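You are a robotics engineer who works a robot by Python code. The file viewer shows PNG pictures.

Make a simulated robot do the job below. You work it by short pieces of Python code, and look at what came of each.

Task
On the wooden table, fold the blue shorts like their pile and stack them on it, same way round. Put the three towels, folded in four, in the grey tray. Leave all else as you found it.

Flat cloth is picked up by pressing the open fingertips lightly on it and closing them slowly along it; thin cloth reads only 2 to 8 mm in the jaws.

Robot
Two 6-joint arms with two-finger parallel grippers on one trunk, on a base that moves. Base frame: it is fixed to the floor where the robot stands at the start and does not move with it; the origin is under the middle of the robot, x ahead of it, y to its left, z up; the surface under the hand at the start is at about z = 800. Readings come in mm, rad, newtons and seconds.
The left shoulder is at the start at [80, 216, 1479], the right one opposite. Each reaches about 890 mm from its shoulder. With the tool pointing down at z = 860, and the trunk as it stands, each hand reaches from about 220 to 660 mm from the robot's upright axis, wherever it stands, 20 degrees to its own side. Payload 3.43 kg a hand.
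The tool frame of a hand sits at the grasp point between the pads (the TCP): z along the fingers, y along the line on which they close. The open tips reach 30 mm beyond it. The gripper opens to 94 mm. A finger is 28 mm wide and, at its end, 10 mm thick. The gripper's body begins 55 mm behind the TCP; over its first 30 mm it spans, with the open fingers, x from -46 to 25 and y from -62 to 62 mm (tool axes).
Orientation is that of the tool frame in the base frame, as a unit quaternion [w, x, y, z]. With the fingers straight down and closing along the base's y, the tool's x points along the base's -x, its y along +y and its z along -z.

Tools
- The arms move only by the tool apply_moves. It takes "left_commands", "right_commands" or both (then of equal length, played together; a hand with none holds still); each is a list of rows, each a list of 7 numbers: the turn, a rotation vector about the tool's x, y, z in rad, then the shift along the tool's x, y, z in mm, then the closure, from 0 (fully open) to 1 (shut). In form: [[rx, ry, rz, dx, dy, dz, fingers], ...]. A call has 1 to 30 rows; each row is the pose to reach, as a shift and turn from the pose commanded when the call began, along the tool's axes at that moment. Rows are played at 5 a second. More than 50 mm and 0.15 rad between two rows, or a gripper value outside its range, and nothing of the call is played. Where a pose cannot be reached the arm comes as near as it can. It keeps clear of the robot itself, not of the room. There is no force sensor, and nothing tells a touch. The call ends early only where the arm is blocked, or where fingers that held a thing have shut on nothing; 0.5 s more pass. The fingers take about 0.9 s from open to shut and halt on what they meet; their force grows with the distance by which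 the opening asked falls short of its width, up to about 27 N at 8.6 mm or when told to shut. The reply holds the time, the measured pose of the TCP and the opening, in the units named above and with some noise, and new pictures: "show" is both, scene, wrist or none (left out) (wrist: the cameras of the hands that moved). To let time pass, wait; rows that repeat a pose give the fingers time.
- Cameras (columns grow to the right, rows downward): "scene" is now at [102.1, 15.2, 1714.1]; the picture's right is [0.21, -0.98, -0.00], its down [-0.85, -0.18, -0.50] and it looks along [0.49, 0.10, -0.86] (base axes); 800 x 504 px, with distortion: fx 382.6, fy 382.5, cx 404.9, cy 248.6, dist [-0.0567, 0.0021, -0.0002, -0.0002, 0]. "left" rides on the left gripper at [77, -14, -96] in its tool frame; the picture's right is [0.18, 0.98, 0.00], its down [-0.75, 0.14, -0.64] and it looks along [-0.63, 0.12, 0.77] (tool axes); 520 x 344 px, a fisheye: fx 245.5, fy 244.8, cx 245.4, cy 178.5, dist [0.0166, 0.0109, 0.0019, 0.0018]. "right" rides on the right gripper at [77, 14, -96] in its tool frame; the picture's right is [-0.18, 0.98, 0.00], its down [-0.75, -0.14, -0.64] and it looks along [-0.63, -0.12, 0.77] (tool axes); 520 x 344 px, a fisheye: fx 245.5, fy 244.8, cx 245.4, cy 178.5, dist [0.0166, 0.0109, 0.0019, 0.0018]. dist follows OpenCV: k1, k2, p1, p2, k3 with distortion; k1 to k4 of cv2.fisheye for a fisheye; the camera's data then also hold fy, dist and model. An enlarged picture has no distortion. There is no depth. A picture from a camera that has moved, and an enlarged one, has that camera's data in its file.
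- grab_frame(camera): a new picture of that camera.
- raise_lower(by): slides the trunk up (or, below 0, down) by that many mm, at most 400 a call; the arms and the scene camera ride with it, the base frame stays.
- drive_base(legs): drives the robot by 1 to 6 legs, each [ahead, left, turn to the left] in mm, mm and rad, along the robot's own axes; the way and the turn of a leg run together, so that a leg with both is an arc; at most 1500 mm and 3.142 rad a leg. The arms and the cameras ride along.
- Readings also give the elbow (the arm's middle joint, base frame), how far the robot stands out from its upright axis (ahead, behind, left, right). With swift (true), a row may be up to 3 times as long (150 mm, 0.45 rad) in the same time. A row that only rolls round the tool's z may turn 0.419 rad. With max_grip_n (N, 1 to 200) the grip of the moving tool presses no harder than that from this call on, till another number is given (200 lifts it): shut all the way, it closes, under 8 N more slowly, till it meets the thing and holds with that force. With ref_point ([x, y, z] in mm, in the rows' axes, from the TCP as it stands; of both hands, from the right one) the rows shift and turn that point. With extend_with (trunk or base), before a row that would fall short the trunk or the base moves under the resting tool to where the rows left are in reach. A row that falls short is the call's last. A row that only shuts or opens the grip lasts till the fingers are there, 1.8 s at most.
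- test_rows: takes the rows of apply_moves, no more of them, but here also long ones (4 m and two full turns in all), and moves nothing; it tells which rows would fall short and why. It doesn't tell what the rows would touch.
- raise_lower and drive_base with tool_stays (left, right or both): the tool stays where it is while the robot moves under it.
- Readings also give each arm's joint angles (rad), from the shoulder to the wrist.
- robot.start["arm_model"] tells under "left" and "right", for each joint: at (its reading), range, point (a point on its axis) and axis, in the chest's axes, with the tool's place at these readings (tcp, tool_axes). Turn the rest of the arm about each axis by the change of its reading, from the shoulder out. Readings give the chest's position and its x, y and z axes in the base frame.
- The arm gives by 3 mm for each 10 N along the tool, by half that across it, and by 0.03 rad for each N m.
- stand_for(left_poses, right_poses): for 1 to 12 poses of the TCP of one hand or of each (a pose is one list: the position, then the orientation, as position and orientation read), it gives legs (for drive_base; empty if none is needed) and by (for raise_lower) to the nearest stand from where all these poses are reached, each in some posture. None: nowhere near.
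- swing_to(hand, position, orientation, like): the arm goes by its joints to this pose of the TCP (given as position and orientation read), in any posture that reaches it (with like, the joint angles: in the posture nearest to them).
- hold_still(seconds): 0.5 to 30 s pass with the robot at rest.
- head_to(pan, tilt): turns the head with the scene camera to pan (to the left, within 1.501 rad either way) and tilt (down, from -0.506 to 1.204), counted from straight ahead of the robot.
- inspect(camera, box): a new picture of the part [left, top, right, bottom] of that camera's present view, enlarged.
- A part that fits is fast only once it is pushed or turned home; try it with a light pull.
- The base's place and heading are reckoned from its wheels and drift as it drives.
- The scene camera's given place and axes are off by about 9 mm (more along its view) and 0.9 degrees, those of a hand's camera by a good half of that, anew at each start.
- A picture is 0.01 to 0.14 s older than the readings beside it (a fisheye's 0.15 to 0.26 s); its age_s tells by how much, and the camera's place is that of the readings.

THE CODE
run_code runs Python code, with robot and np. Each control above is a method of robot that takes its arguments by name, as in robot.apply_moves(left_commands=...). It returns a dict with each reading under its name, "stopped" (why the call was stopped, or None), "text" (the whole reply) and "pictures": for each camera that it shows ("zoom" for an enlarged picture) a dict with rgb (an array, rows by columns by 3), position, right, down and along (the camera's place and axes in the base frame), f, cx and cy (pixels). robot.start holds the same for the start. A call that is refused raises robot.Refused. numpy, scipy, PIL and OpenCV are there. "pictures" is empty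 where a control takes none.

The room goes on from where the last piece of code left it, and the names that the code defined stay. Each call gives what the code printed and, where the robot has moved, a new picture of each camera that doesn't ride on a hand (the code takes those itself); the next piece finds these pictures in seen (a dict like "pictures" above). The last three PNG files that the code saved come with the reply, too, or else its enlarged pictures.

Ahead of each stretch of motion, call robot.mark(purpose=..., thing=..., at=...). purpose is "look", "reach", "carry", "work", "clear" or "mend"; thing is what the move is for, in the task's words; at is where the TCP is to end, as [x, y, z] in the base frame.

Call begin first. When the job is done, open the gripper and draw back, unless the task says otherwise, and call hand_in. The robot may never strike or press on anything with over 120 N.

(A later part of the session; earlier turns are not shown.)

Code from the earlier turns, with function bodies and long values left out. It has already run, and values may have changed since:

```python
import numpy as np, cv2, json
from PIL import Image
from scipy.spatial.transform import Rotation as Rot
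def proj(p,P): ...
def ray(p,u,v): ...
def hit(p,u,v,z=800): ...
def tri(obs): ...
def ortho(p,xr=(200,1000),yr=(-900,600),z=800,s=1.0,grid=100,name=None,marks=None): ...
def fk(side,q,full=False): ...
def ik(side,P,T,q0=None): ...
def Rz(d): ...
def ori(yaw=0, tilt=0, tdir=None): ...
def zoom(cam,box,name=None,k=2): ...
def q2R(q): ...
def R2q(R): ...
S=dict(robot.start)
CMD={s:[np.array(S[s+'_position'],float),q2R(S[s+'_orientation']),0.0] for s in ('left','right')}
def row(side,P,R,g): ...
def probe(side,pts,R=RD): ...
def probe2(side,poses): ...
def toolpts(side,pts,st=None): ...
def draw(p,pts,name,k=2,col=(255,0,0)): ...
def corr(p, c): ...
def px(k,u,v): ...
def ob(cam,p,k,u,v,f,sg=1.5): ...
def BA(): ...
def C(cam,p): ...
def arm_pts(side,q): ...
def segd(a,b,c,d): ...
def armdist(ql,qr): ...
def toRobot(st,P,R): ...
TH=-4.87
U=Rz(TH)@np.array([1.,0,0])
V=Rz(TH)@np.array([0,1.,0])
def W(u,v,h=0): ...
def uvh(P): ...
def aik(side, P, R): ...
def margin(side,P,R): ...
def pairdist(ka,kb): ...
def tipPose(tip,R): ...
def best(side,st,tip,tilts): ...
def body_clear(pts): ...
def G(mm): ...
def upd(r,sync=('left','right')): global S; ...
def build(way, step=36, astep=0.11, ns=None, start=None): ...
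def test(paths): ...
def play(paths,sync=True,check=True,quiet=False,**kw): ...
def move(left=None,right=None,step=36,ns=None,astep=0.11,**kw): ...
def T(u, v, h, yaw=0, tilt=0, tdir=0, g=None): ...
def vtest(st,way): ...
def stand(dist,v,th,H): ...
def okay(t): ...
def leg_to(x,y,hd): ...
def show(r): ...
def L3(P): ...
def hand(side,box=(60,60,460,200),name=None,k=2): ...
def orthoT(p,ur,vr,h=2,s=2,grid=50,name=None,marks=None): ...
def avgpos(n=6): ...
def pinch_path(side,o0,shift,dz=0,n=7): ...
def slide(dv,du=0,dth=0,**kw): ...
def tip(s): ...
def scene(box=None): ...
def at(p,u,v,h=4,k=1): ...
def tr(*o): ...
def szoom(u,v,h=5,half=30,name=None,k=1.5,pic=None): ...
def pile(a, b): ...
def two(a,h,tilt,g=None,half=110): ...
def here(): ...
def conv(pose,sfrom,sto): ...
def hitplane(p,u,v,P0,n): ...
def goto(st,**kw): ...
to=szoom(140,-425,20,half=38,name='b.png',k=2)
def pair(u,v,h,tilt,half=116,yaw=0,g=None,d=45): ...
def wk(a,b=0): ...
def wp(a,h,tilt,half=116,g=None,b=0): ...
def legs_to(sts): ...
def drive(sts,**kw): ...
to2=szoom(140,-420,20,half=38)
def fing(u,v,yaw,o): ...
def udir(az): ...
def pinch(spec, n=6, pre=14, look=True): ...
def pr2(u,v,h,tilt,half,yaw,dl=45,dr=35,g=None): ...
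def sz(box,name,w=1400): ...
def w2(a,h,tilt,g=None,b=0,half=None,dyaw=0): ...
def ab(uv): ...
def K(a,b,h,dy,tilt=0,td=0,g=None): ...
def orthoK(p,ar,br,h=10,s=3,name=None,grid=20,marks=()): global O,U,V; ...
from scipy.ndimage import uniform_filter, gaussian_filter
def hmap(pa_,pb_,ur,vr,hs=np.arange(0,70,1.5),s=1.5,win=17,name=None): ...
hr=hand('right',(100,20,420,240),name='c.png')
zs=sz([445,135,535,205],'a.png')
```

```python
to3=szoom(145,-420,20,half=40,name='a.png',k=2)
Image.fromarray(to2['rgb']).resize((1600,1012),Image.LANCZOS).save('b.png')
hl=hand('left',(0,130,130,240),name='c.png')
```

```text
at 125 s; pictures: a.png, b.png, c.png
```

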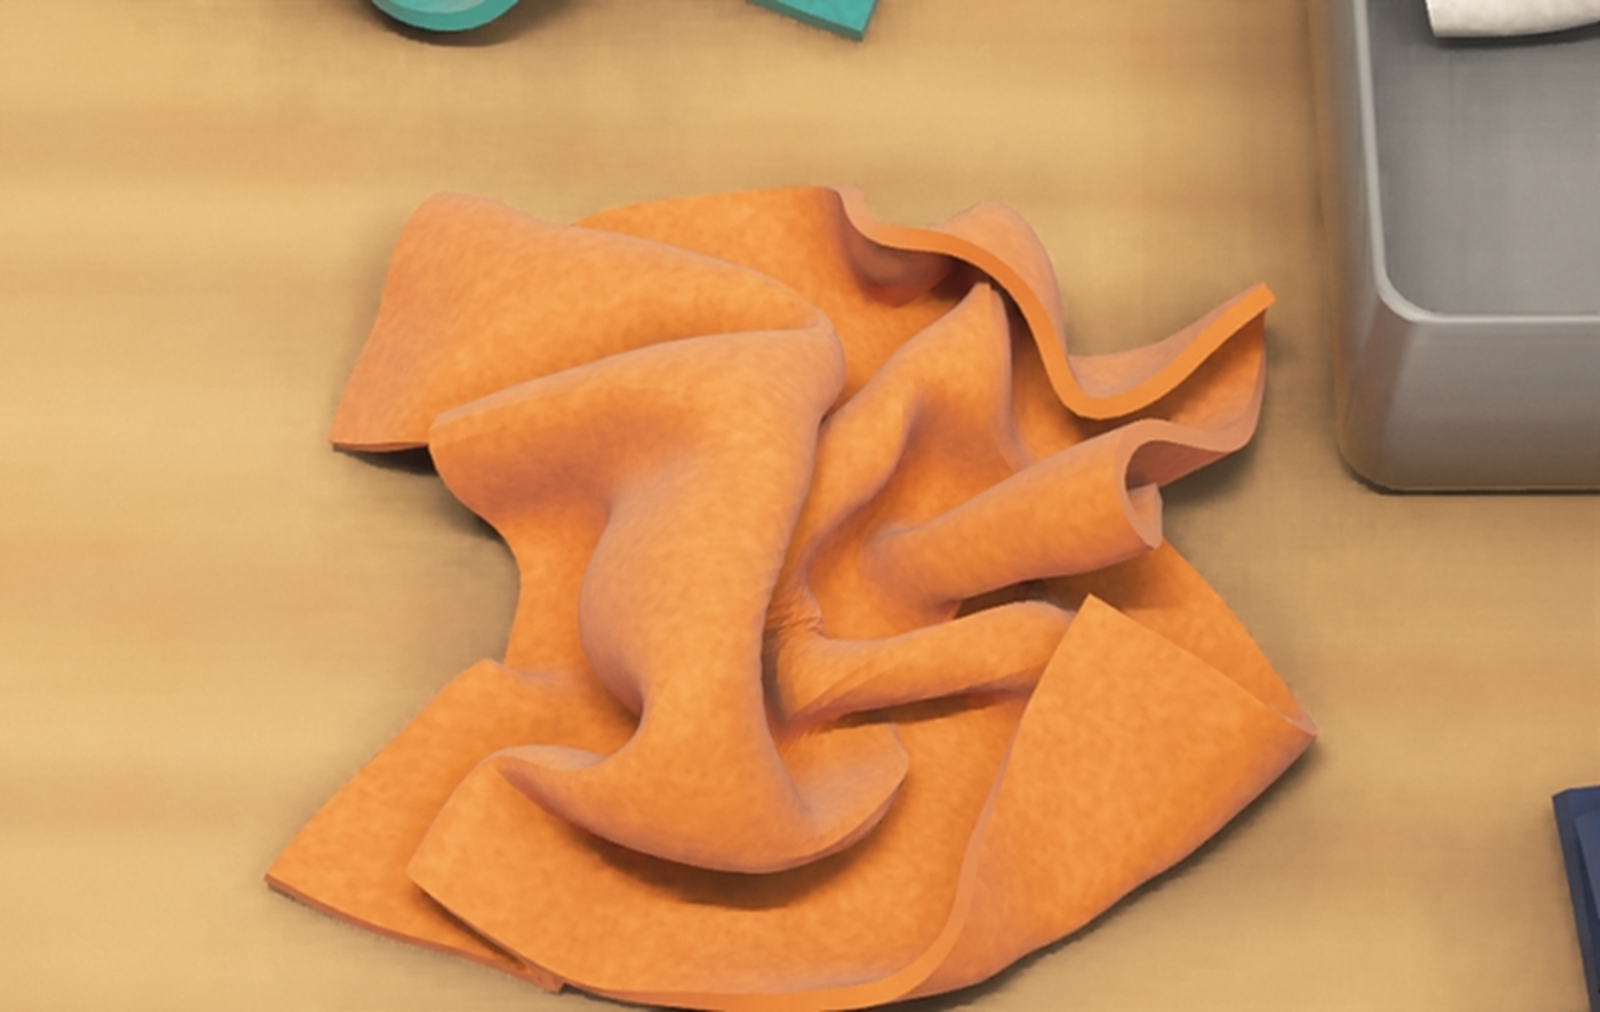

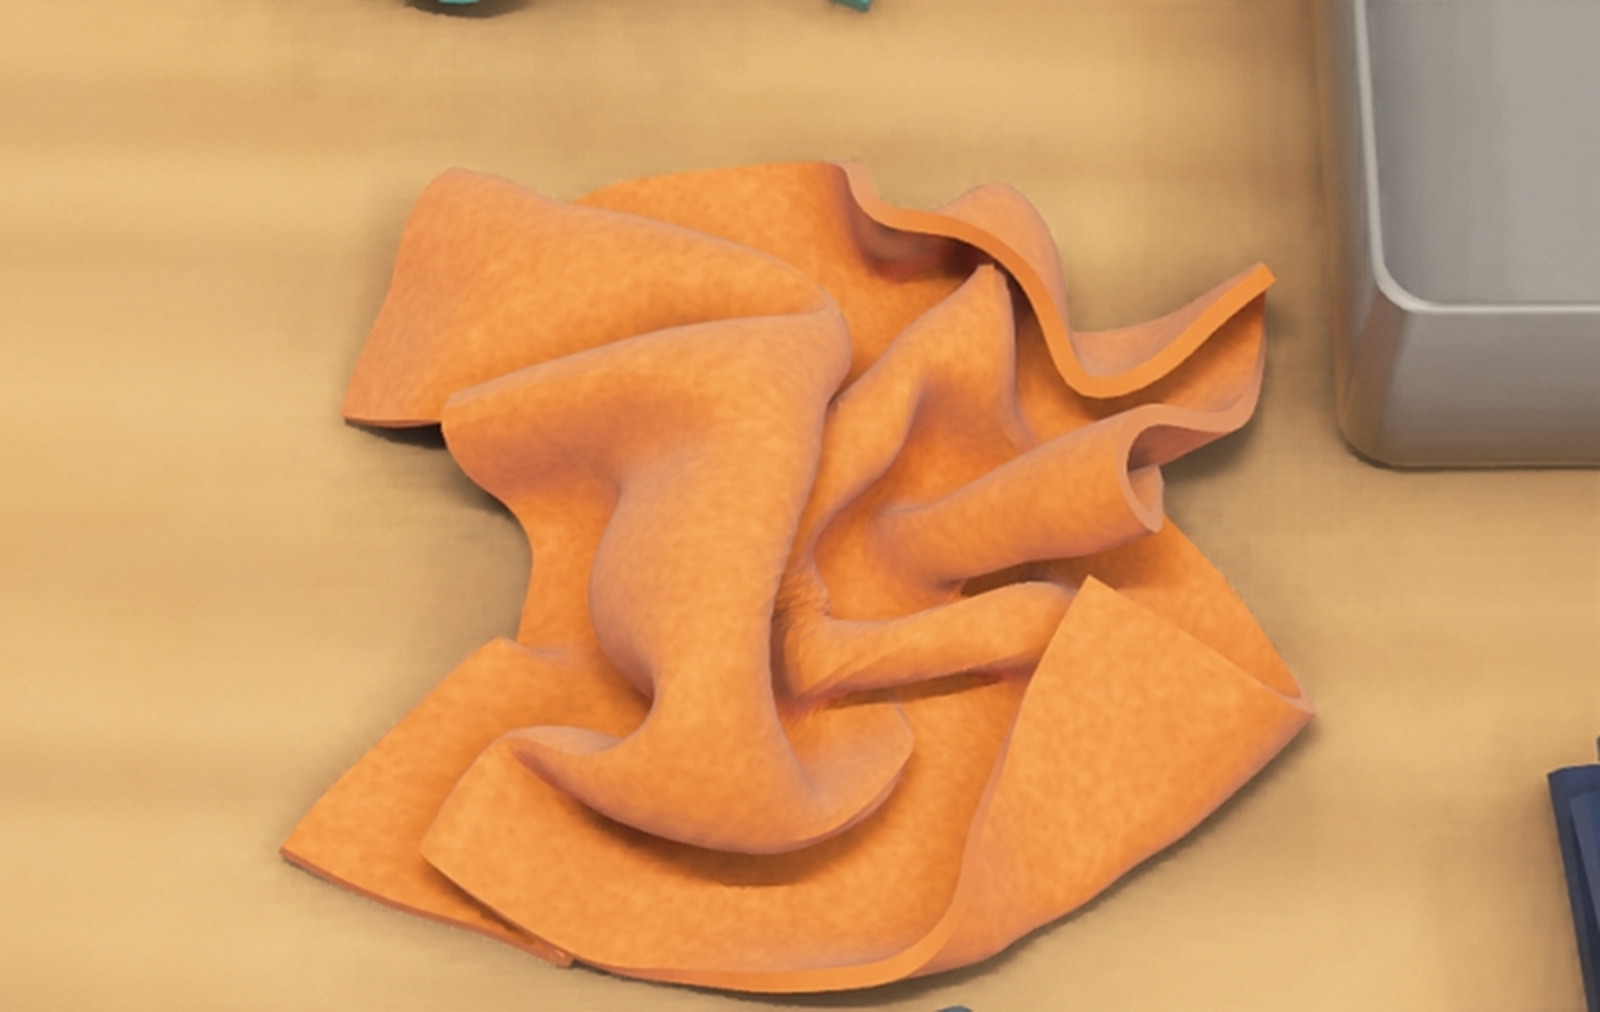

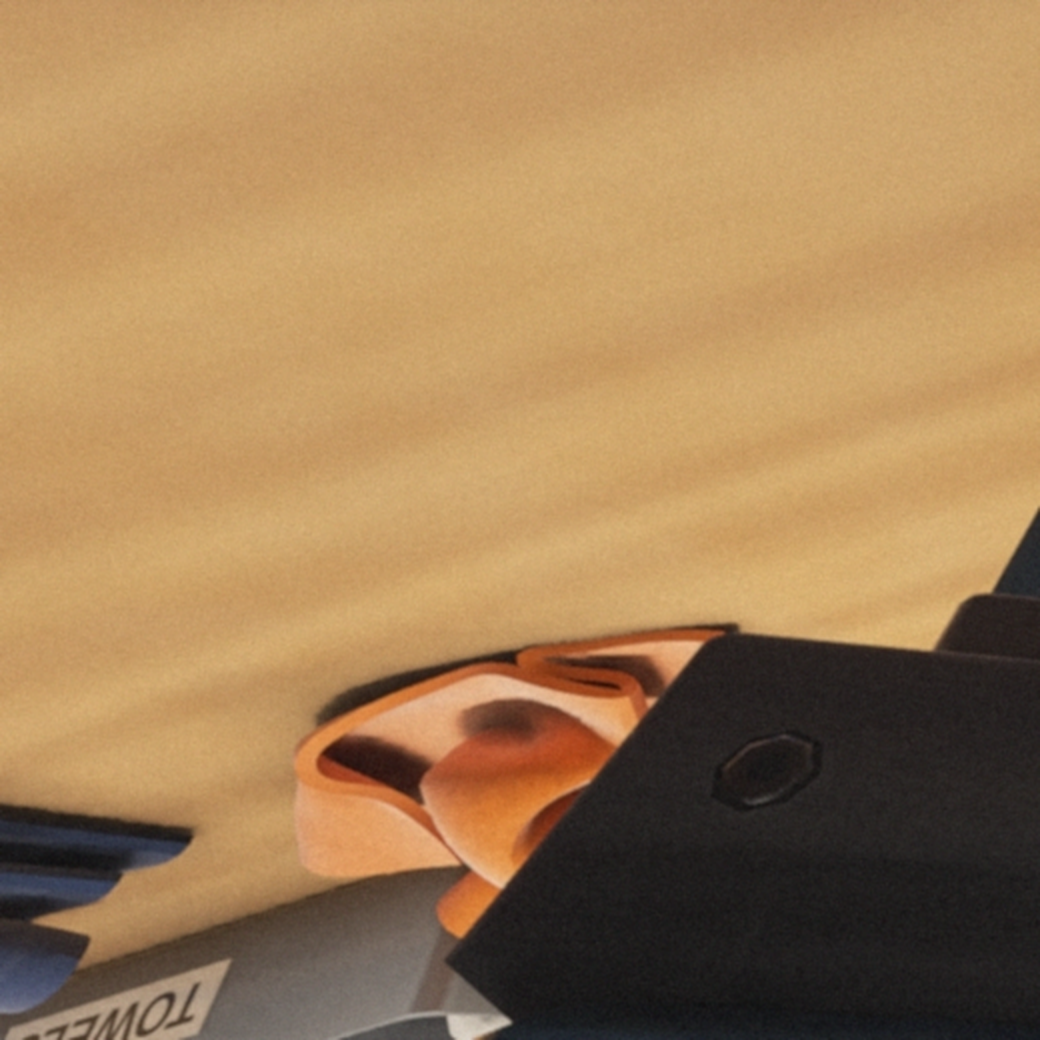

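```python
def shifted(p,du,dv): q=dict(p); q['position']=p['position']+U*du+V*dv; return q
print('tray foot',at(to,1365,360,2,2),at(to3,1375,489,2,2),' teal corner',at(to,870,55,2,2),at(to3,862,41,2,2))
print('O1 (was moved?)',at(to,330,930,5,2),at(to2,281,851,5,2),at(to3,266,879,5,2))
tos=shifted(to,0,3)
for nm,a_,b_ in (('teal c',(870,55),(862,41)),('O3',(1205,200),(1266,284)),('O3 top edge',(1075,340),(1098,415)),('O3 low',(1232,335),(1247,435)),('curl',(1030,375),(1120,445)),('O4',(374,520),(331,443)),('fold FL',(440,272),(437,196)),('ridge',(413,492),(431,425)),('O2',(1050,512),(1090,594)),('R',(1303,588),(1315,733))):
    print(nm,tr((tos,2,*a_),(to3,2,*b_)))
```

```text
tray foot [ 162. -539.    2.] [ 160. -537.    2.]  teal corner [ 271. -436.    2.] [ 269. -433.    2.]
O1 (was moved?) [  72. -318.    5.] [  72. -317.    5.] [  71. -316.    5.]
teal c (array([ 270.5, -433.2,    1.6]), array([0.6, 0.6]))
O3 (array([ 189.8, -513.4,   33.3]), array([0.2, 0.2]))
O3 top edge (array([ 167. , -480.1,   22.1]), array([1.2, 1.2]))
O3 low (array([ 167.8, -510.7,   11.9]), array([0.8, 0.8]))
curl (array([ 138.3, -481.1,   56.9]), array([0.5, 0.5]))
O4 (array([ 168.4, -324.6,    6.8]), array([0.9, 0.9]))
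fold FL (array([ 219.2, -345.3,   20.7]), array([1., 1.]))
ridge (array([ 153.1, -347.3,   38.3]), array([0.4, 0.4]))
O2 (array([ 118.2, -476.2,   34.7]), array([0.2, 0.2]))
R (array([  99.3, -521. ,   14.1]), array([0.6, 0.6]))
at 125 s; pictures: none, as the robot has not moved
```

```python
WY=-25; WC=np.array([60.,-335.])
def KT(a,b,h,dy,tilt=0,g=None,td=-5): return T(*wk(a,b),h,WY+dy,tilt,td,g)
def w3(a,h,tilt,half=118,dl=45,dr=80,b=0,g=None): return KT(a,b+half,h,-dl,tilt,g),KT(a,b-half,h,dr,tilt,g)
def g2(u,v,az,h,tilt=0,half=55,out=6,g=None,td=None):
    # two hands side by side across azimuth az, jaws along az, wrists leaning apart
    c,s=np.cos(np.radians(az)),np.sin(np.radians(az)); res=[]
    for sg in (1,-1):
        R=ori(TH+az-90*sg,tilt,TH+(az if td is None else td))
        R=Rot.from_rotvec(R[:,1]*np.radians(-out)).as_matrix()@R
        res.append((W(u-sg*half*s,v+sg*half*c,h)-30*R[:,2],R,g))
    return res
print([np.round(uvh(p_[0]-100*p_[1][:,2])) for p_ in g2(0,0,0,0)])
stO=stand(178,-400,5,1400)
pl_=T(183,-341,4,42,4,42); pr_=T(175,-499,12,130,12,220)
seq=[(T(183,-341,60,42,8,20),T(175,-499,70,130,0,220)),(pl_,pr_),(T(170,-310,110,10,18,0),T(150,-490,110,105,12,0)),(T(190,-280,230,-40,36,0),T(130,-480,230,70,34,0)),w3(140,330,44),w3(105,285,42),w3(40,245,38),w3(-35,190,32),w3(-105,128,22),w3(-20,105,20),w3(55,18,10)]
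print(vtest(stO,{'left':[s[0] for s in seq],'right':[s[1] for s in seq]}))
c0=wk(0,0)
seq=[w3(55,60,10),(KT(-30,60,70,-20,10),KT(70,-60,70,130,10)),g2(*c0,65,50),g2(*c0,65,5),g2(*c0,65,90,8),g2(c0[0]+20,c0[1],50,160,22,td=30),g2(c0[0]+60,c0[1],30,215,40)]
print(vtest(stO,{'left':[s[0] for s in seq],'right':[s[1] for s in seq]}))
for H in (1400,1360,1320):
  stY=stand(178,-555,-15,H)
  seq=[g2(150,-640,0,215,42),g2(300,-720,0,215,48),g2(400,-780,0,200,54),g2(425,-785,0,155,56),g2(395,-785,0,115,54),g2(340,-785,0,68,48),g2(300,-785,0,30,40),g2(240,-785,0,110,34),g2(280,-625,0,60,32),g2(280,-625,0,8,32),g2(420,-625,0,155,50)]
  print(H,vtest(stY,{'left':[s[0] for s in seq],'right':[s[1] for s in seq]}))
```

```text
[array([  0.,  69., 129.]), array([ -0., -69., 129.])]
every row is in reach
every row is in reach
1400 right hand would fall short: row 4, 5, 11 (row 4: the arm is stretched; short by 19.0 mm and 0.017 rad; the last pose is in reach with the trunk moved by -50.0 mm; with extend_with the robot looks for a place from which the rows are in reach)
1360 every row is in reach
1320 every row is in reach
at 125 s; pictures: scene
```

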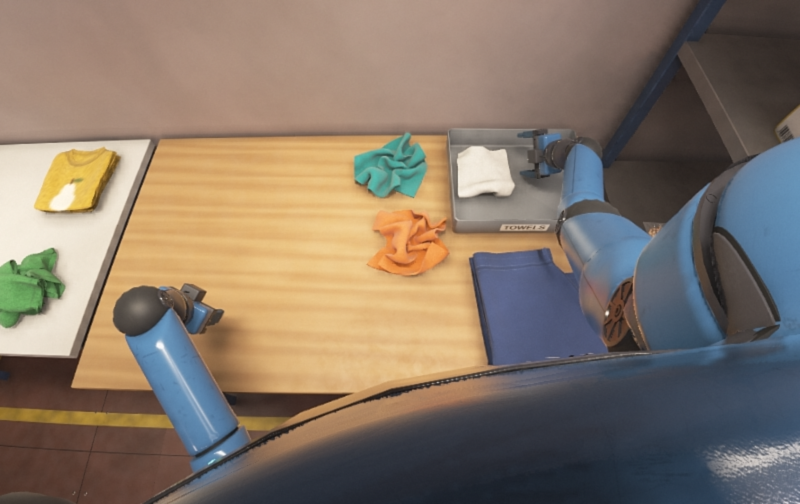

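```python
for H in (1360,1375):
    stO=stand(178,-400,5,H)
    seq=[(T(183,-341,55,42,10,0),T(175,-499,75,130,6,0)),(T(183,-341,4,42,0,42),pr_),(T(170,-310,110,10,24,0),T(150,-490,110,105,22,0)),(T(190,-280,230,-40,40,0),T(130,-480,230,70,40,0)),w3(140,330,48),w3(105,285,46),w3(40,245,42),w3(-35,190,36),w3(-105,128,28),w3(-20,105,24),w3(55,18,10)]
    print(H,vtest(stO,{'left':[s[0] for s in seq],'right':[s[1] for s in seq]}))
    seq=[w3(55,60,14),(KT(-30,60,70,-20,16),KT(70,-60,70,130,16)),g2(*c0,65,45,6,td=10),g2(*c0,65,5),g2(*c0,65,90,18,td=30),g2(c0[0]+20,c0[1],50,160,30,td=25),g2(c0[0]+60,c0[1],30,215,42)]
    print(H,vtest(stO,{'left':[s[0] for s in seq],'right':[s[1] for s in seq]}))
stY=stand(178,-555,-15,1375)
seq=[g2(150,-640,0,215,42),g2(300,-720,0,215,48),g2(400,-780,0,200,54),g2(425,-785,0,155,56),g2(395,-785,0,115,54),g2(340,-785,0,68,48),g2(300,-785,0,30,40),g2(240,-785,0,110,34),g2(280,-625,0,60,32),g2(280,-625,0,8,32),g2(420,-625,0,155,52)]
print(vtest(stY,{'left':[s[0] for s in seq],'right':[s[1] for s in seq]}))
```

```text
1360 every row is in reach
1360 every row is in reach
1375 every row is in reach
1375 every row is in reach
right hand would fall short: row 4, 11 (row 4: the arm is stretched; short by 6.0 mm and 0.0 rad; the last pose is in reach with the trunk moved by -50.0 mm; with extend_with the robot looks for a place from which the rows are in reach)
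at 125 s; pictures: scene
```

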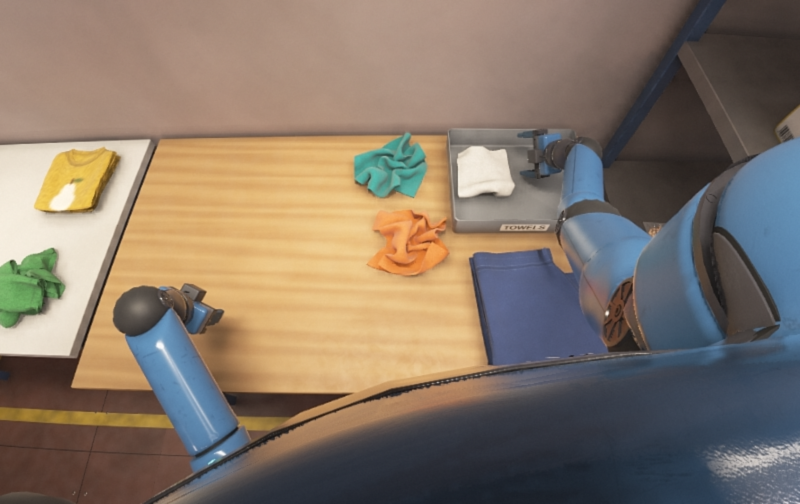

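```python
stO=stand(178,-400,5,1360)
gl=T(183,-341,60,42,10,0,G(50)); gr=T(175,-499,85,130,6,0,G(28))
cl,cr=conv(gl,stO,here()),conv(gr,stO,here())
print(uvh(cl[0]),uvh(cr[0]))
robot.mark(purpose='reach',thing='orange towel',at=L3(pr_[0]))
mid=T(-40,-70,125,0,18,15,G(50))
r=move(left=[mid,cl],right=[T(335,-680,140,112,36,15,G(60)),cr],step=42,astep=0.125)
r=drive([stO])
r=robot.raise_lower(by=1360-S['chest position'][2]); upd(r)
print(tip('left'),tip('right'))
hl=hand('left',(130,20,390,220),name='b.png'); hr=hand('right',(130,20,390,220),name='c.png')
zs=szoom(165,-420,20,half=50,name='a.png',k=1.75)
```

```text
[ 135.58039376 -219.89262676  154.94423259] [ 171.20109956 -373.93900821  180.23565686]
left rows 15 uvh [ 136.6 -220.4  154.3] err [ 1.  -0.6 -0.6] ang 0.006 open 48.3 t 128.4
right rows 15 uvh [ 172.5 -373.2  180.1] err [ 1.4  0.6 -0.1] ang 0.003 open 27.7 t 128.4
None base [-408. -404.] 5.1 H 1425.4 t 129.8
[ 184.62760372 -339.3932626    59.88255282] [ 176.9391719  -497.03052727   85.06221502]
at 131 s; pictures: scene, b.png, c.png, a.png
```

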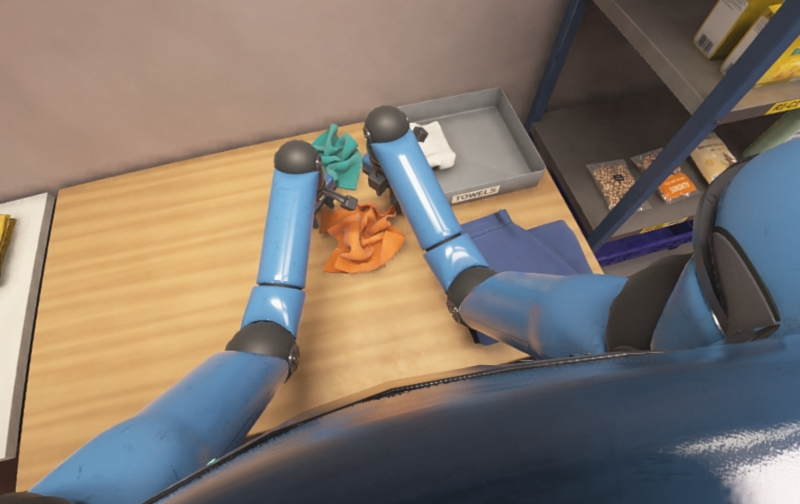

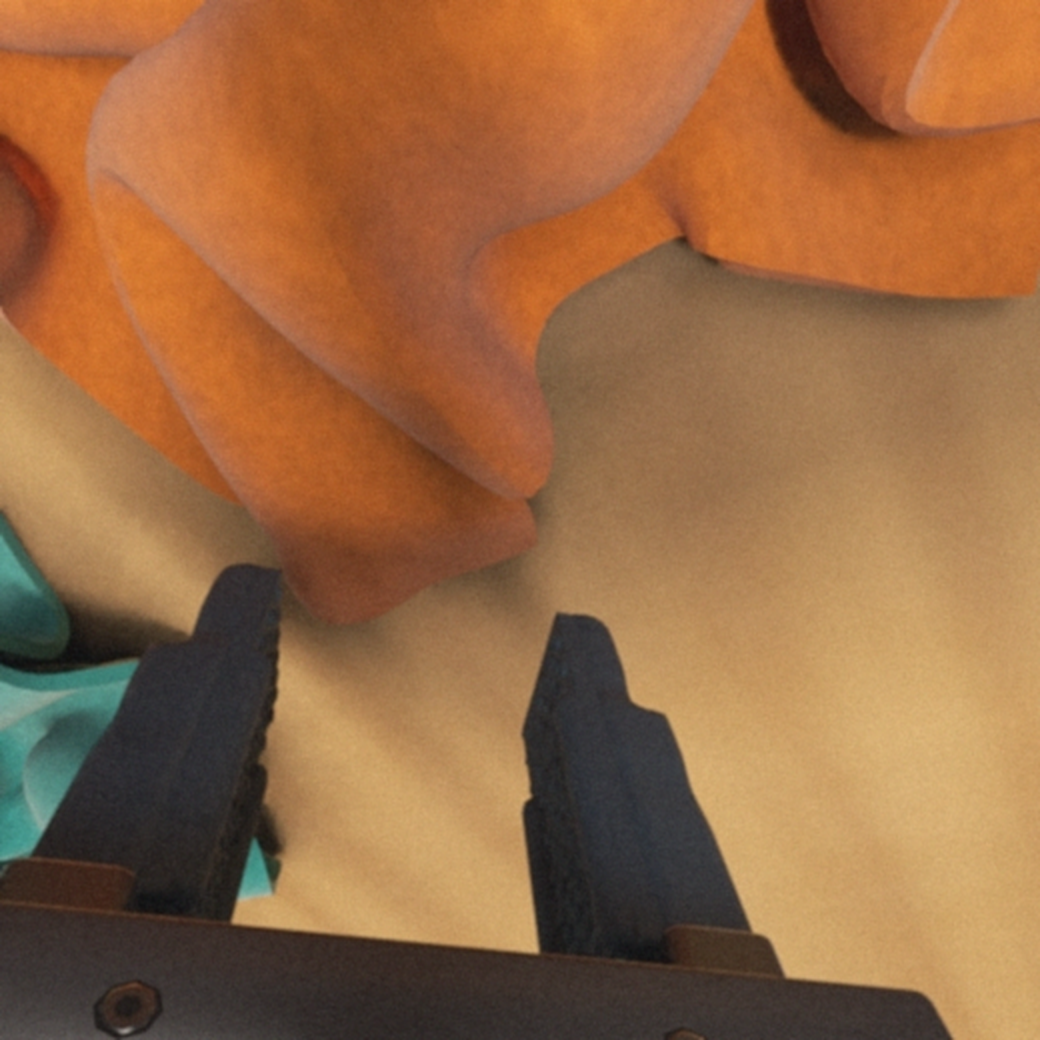

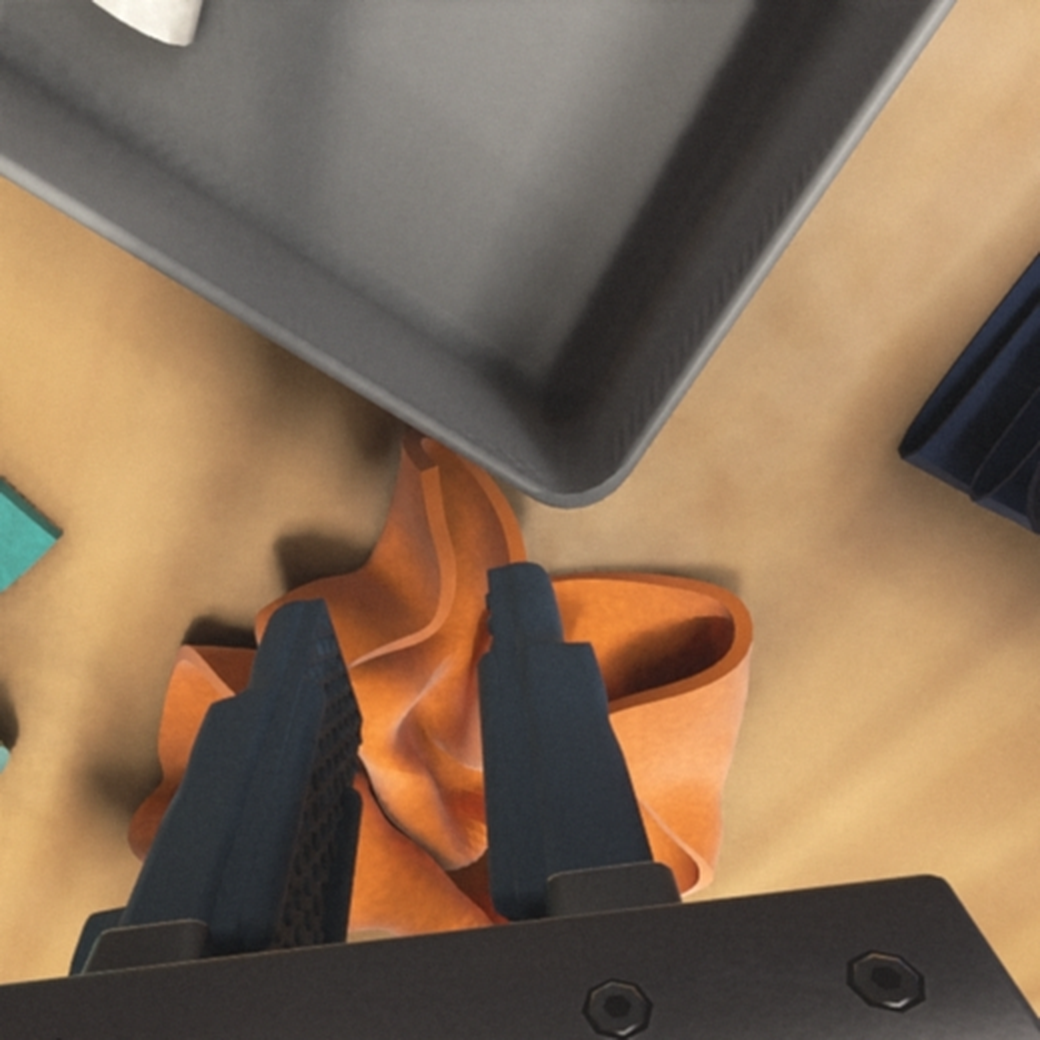

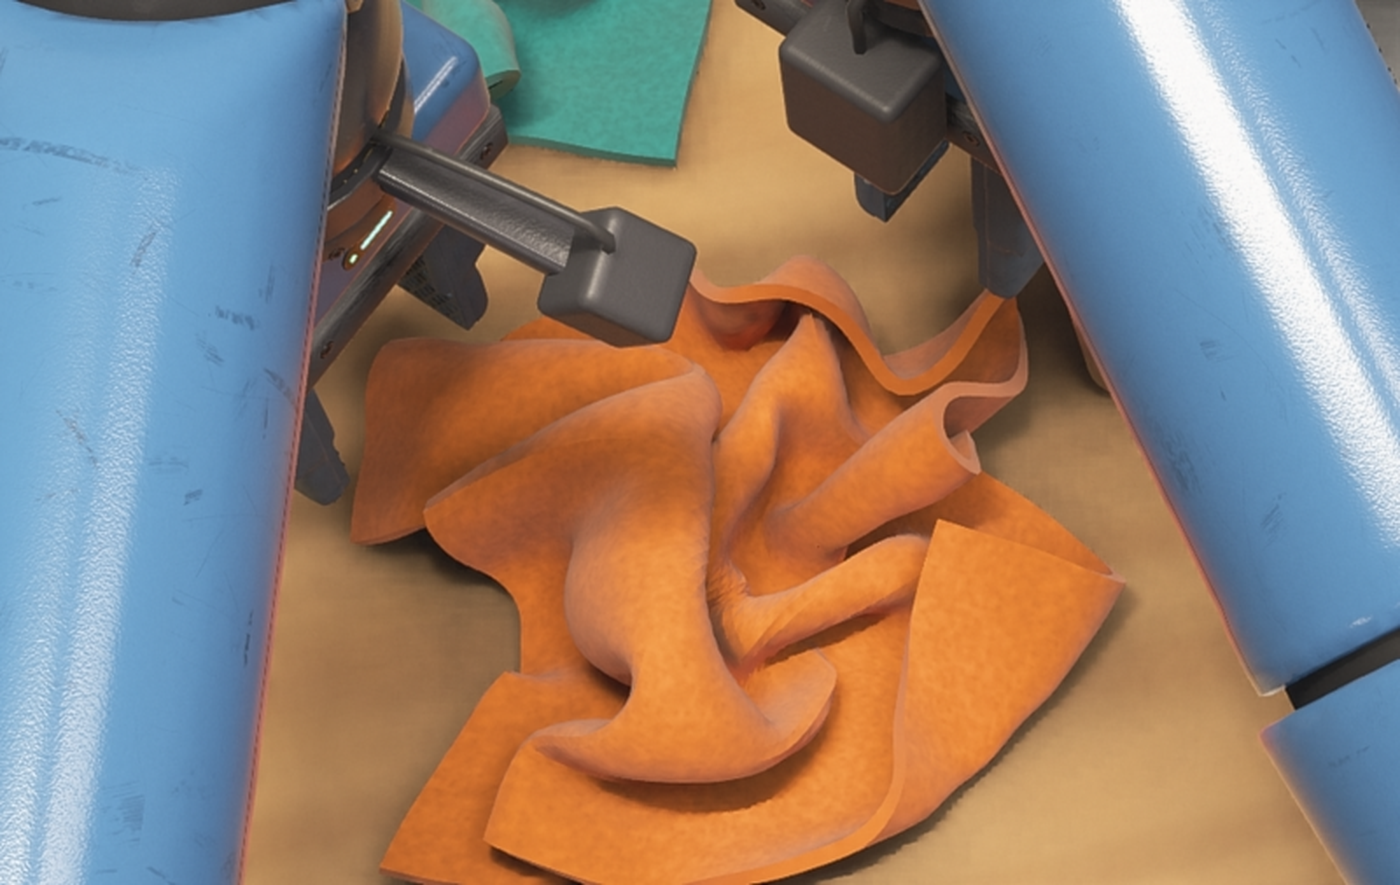

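```python
k=1.75
print('O4',tr((zs,k,352,540),(hl,2,536,545)))
print('ridge end',tr((zs,k,426,508),(hl,2,530,497)))
print('fold FL',tr((zs,k,385,341),(hl,2,335,622)))
print('O3',tr((to3,2,1266,284),(hr,2,421,470)))
print('O3 bend',tr((zs,k,905,390),(hr,2,440,625)),'R',tr((zs,k,1125,580),(hr,2,748,630)))
print('teal c',at(zs,675,166,2,k),at(hr,62,535,2,2))
print('rim',[at(hr,u,v,72,2) for u,v in ((410,425),(540,503),(600,497),(700,370))])
def fbox(pose,o,depth=(0,15,40)):
    P,R,_=pose; L=[]
    for sg in (1,-1):
        for z_,t in ((30,10),):
            L.append([P+R@np.array([x,sg*y,z_]) for x,y in ((14,o/2),(14,o/2+t),(-14,o/2+t),(-14,o/2))])
    return L
def drawf(p,poses,name,k=2):
    im=cv2.resize(np.ascontiguousarray(p['rgb']),None,fx=k,fy=k,interpolation=cv2.INTER_CUBIC)
    for (pose,o),col in zip(poses,((0,0,255),(0,255,0),(255,0,255),(0,255,255))):
        for q in fbox(pose,o):
            cv2.polylines(im,[((proj(p,np.array(q))+.5)*k).astype(np.int32)],True,col,1,cv2.LINE_AA)
    Image.fromarray(im).save(name)
drawf(hl,[(T(183,-341,20,42),50)],'b.png'); drawf(hr,[(T(177,-497,14,130,12,220),28),(T(180,-494,32,130,12,220),28)],'c.png')
```

```text
O4 (array([ 170.3, -322.7,    5.5]), array([1.3, 1.3]))
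ridge end (array([ 153.9, -346.5,   39.5]), array([1.3, 1.3]))
fold FL (array([ 207. , -345.1,   37.9]), array([0.2, 0.2]))
O3 (array([ 191.3, -512.3,   32.1]), array([1.6, 1.6]))
O3 bend (array([ 167.3, -476.1,   22.4]), array([1.2, 1.2])) R (array([  96.9, -518.2,   19.7]), array([1.9, 1.9]))
teal c [ 270. -432.    2.] [ 273. -431.    2.]
rim [array([ 198., -529.,   72.]), array([ 172., -529.,   72.]), array([ 164., -535.,   72.]), array([ 162., -560.,   72.])]
at 131 s; pictures: b.png, c.png
```

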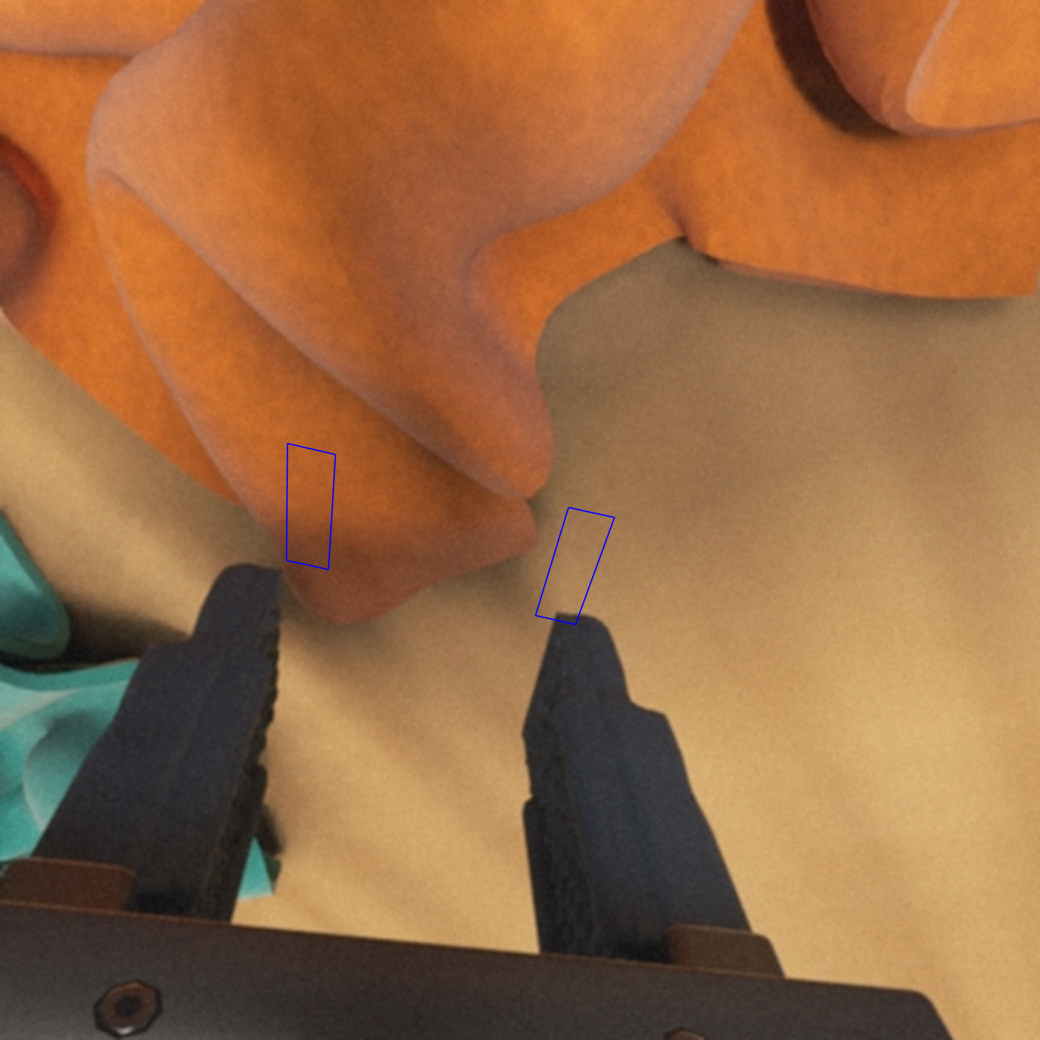

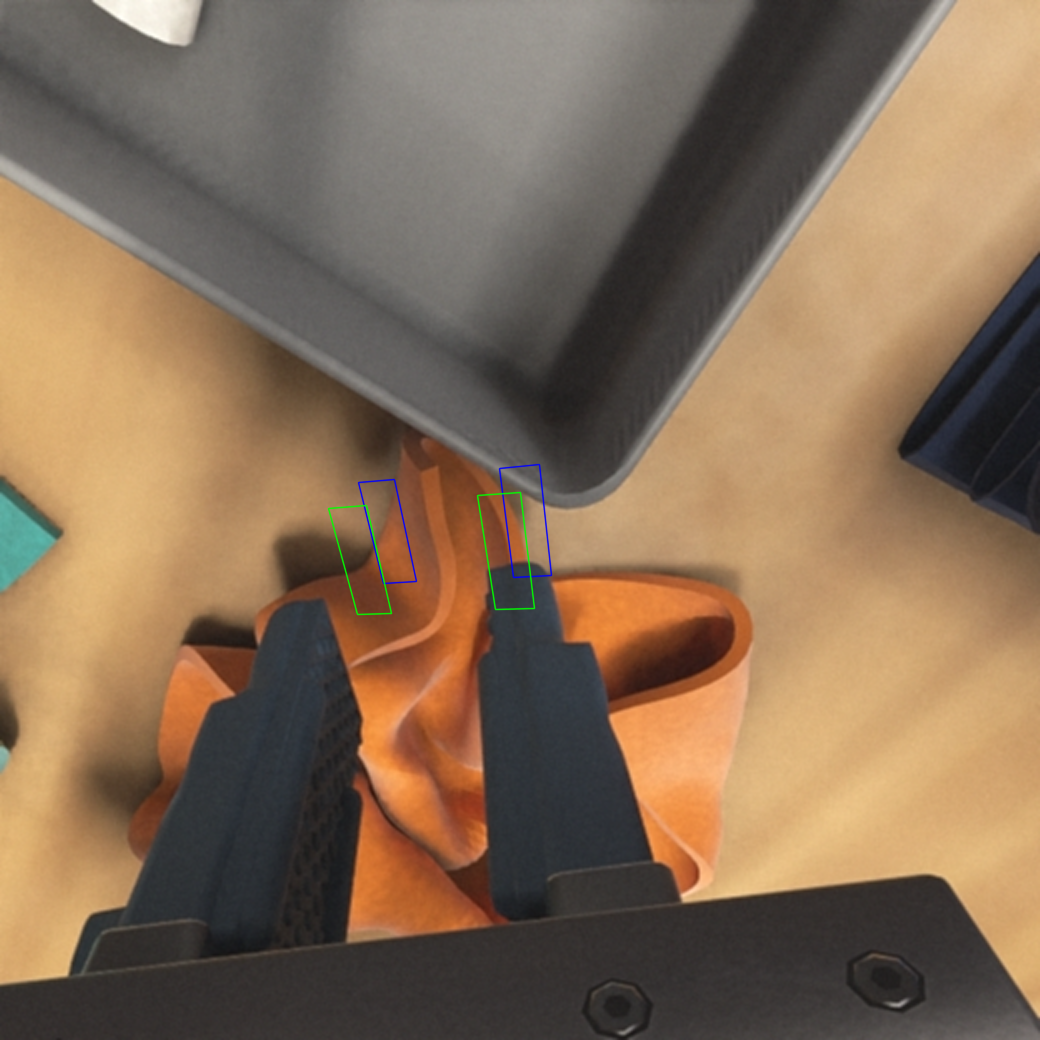

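```python
robot.mark(purpose='reach',thing='orange towel',at=L3(T(180,-495,9,130,12,220)[0]))
r=move(left=[T(180,-341,34,30,2,0,G(52)),T(179.5,-340.5,3.5,28,0,0)],right=[T(186,-490,48,130,12,220,G(27)),T(180,-495,9,130,12,220)],step=16,sync=False)
hl=hand('left',(150,60,370,220),name='b.png'); hr=hand('right',(150,60,370,220),name='c.png')
```

```text
left rows 6 uvh [ 179.8 -341.    38.1] err [ 0.3 -0.5  4.6] ang 0.011 open 51.2 t 133.4
right rows 6 uvh [ 183.5 -491.6   39.4] err [-1.3 -0.5  1.1] ang 0.008 open 26.7 t 133.4
at 134 s; pictures: scene, b.png, c.png
```

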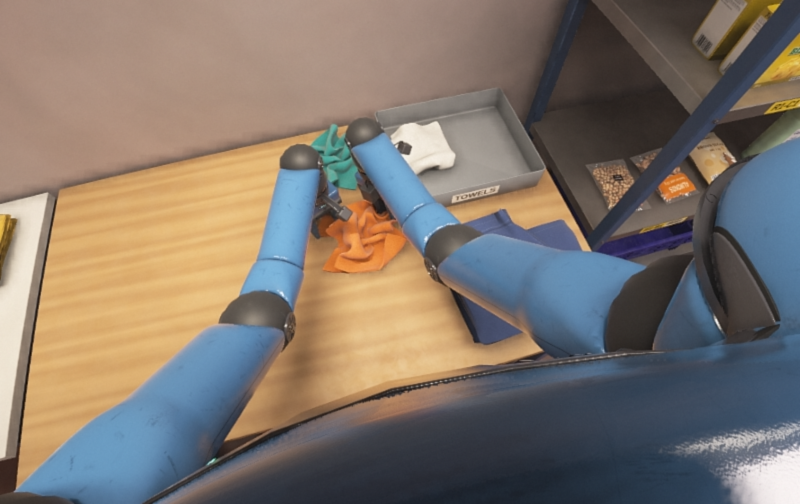

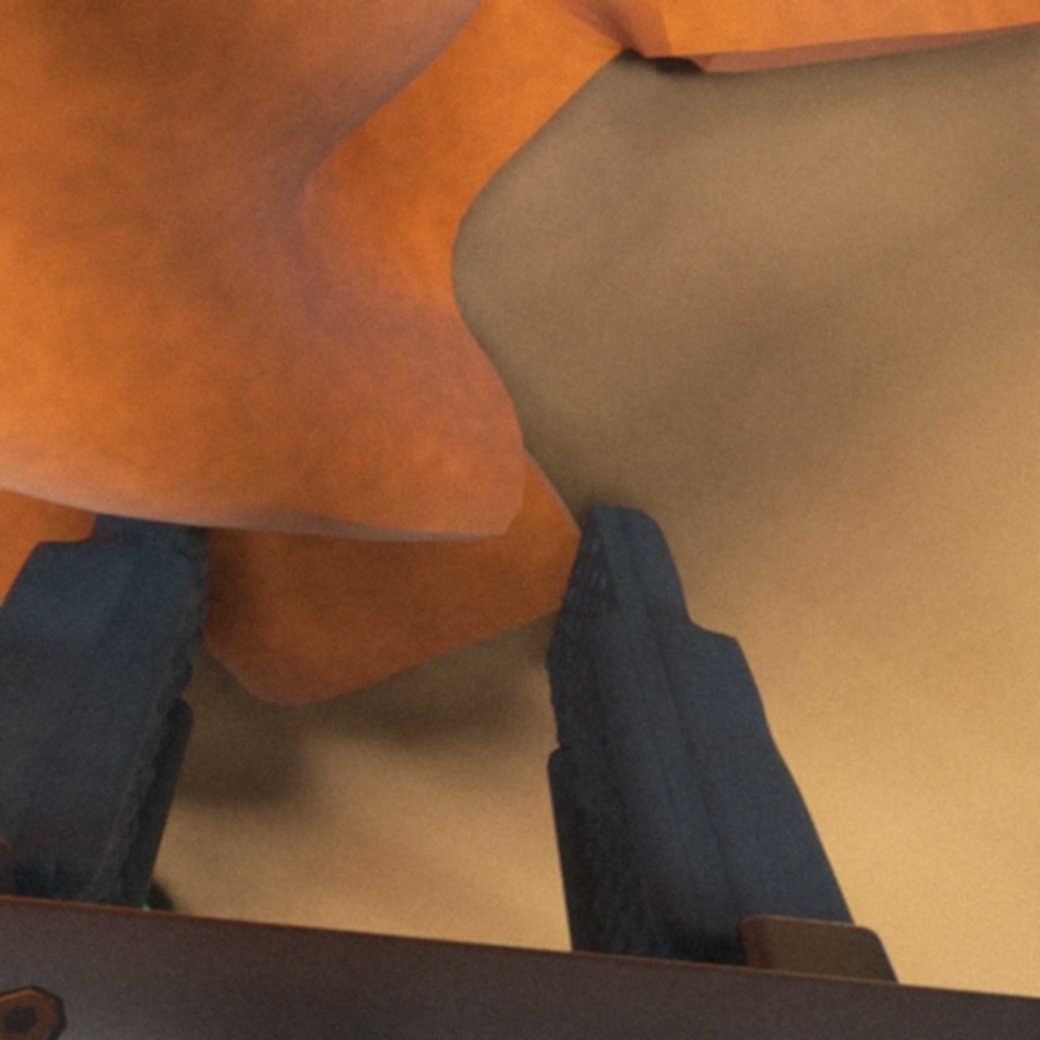

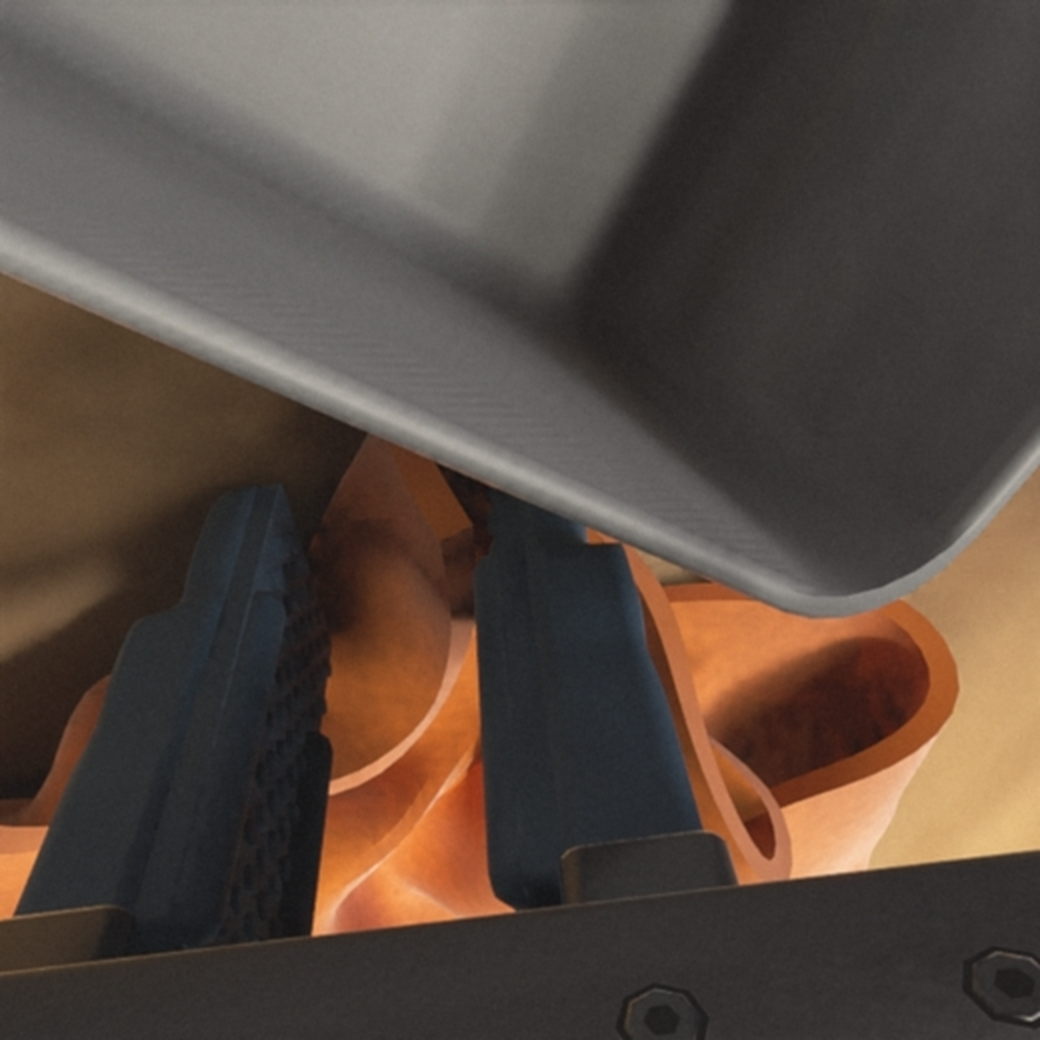

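```python
import inspect as _i
print(tip('left'), tip('right'))
print(CMD)
hand('left',None,'hl.png') if False else None
```

```text
[ 179.93757979 -341.2381201     8.10155996] [ 178.75804159 -495.38214083   10.01945938]
{'left': [array([ 756.4451596 , -220.30944855,  831.5       ]), array([[-9.19615944e-01, -3.92818680e-01,  4.34177868e-18],
       [-3.92818680e-01,  9.19615944e-01,  5.16268815e-18],
       [ 3.89531488e-18,  3.28362129e-18, -1.00000000e+00]]), 0.44680851063829785], 'right': [array([ 748.92825022, -370.70495231,  836.34442802]), array([[ 5.75433555e-01, -7.99976581e-01, -1.70040271e-01],
       [-8.17848533e-01, -5.62858952e-01, -1.19639363e-01],
       [ 1.04421060e-17,  2.07911691e-01, -9.78147601e-01]]), 0.7127659574468085]}
at 134 s; pictures: none, as the robot has not moved
```

```python
hand('left',(110,60,400,260),'hl.png'); hand('right',(110,60,400,260),'hr.png'); z=sz((0,0,800,504),'s.png')
```

```text
at 134 s; pictures: hl.png, hr.png, s.png
```

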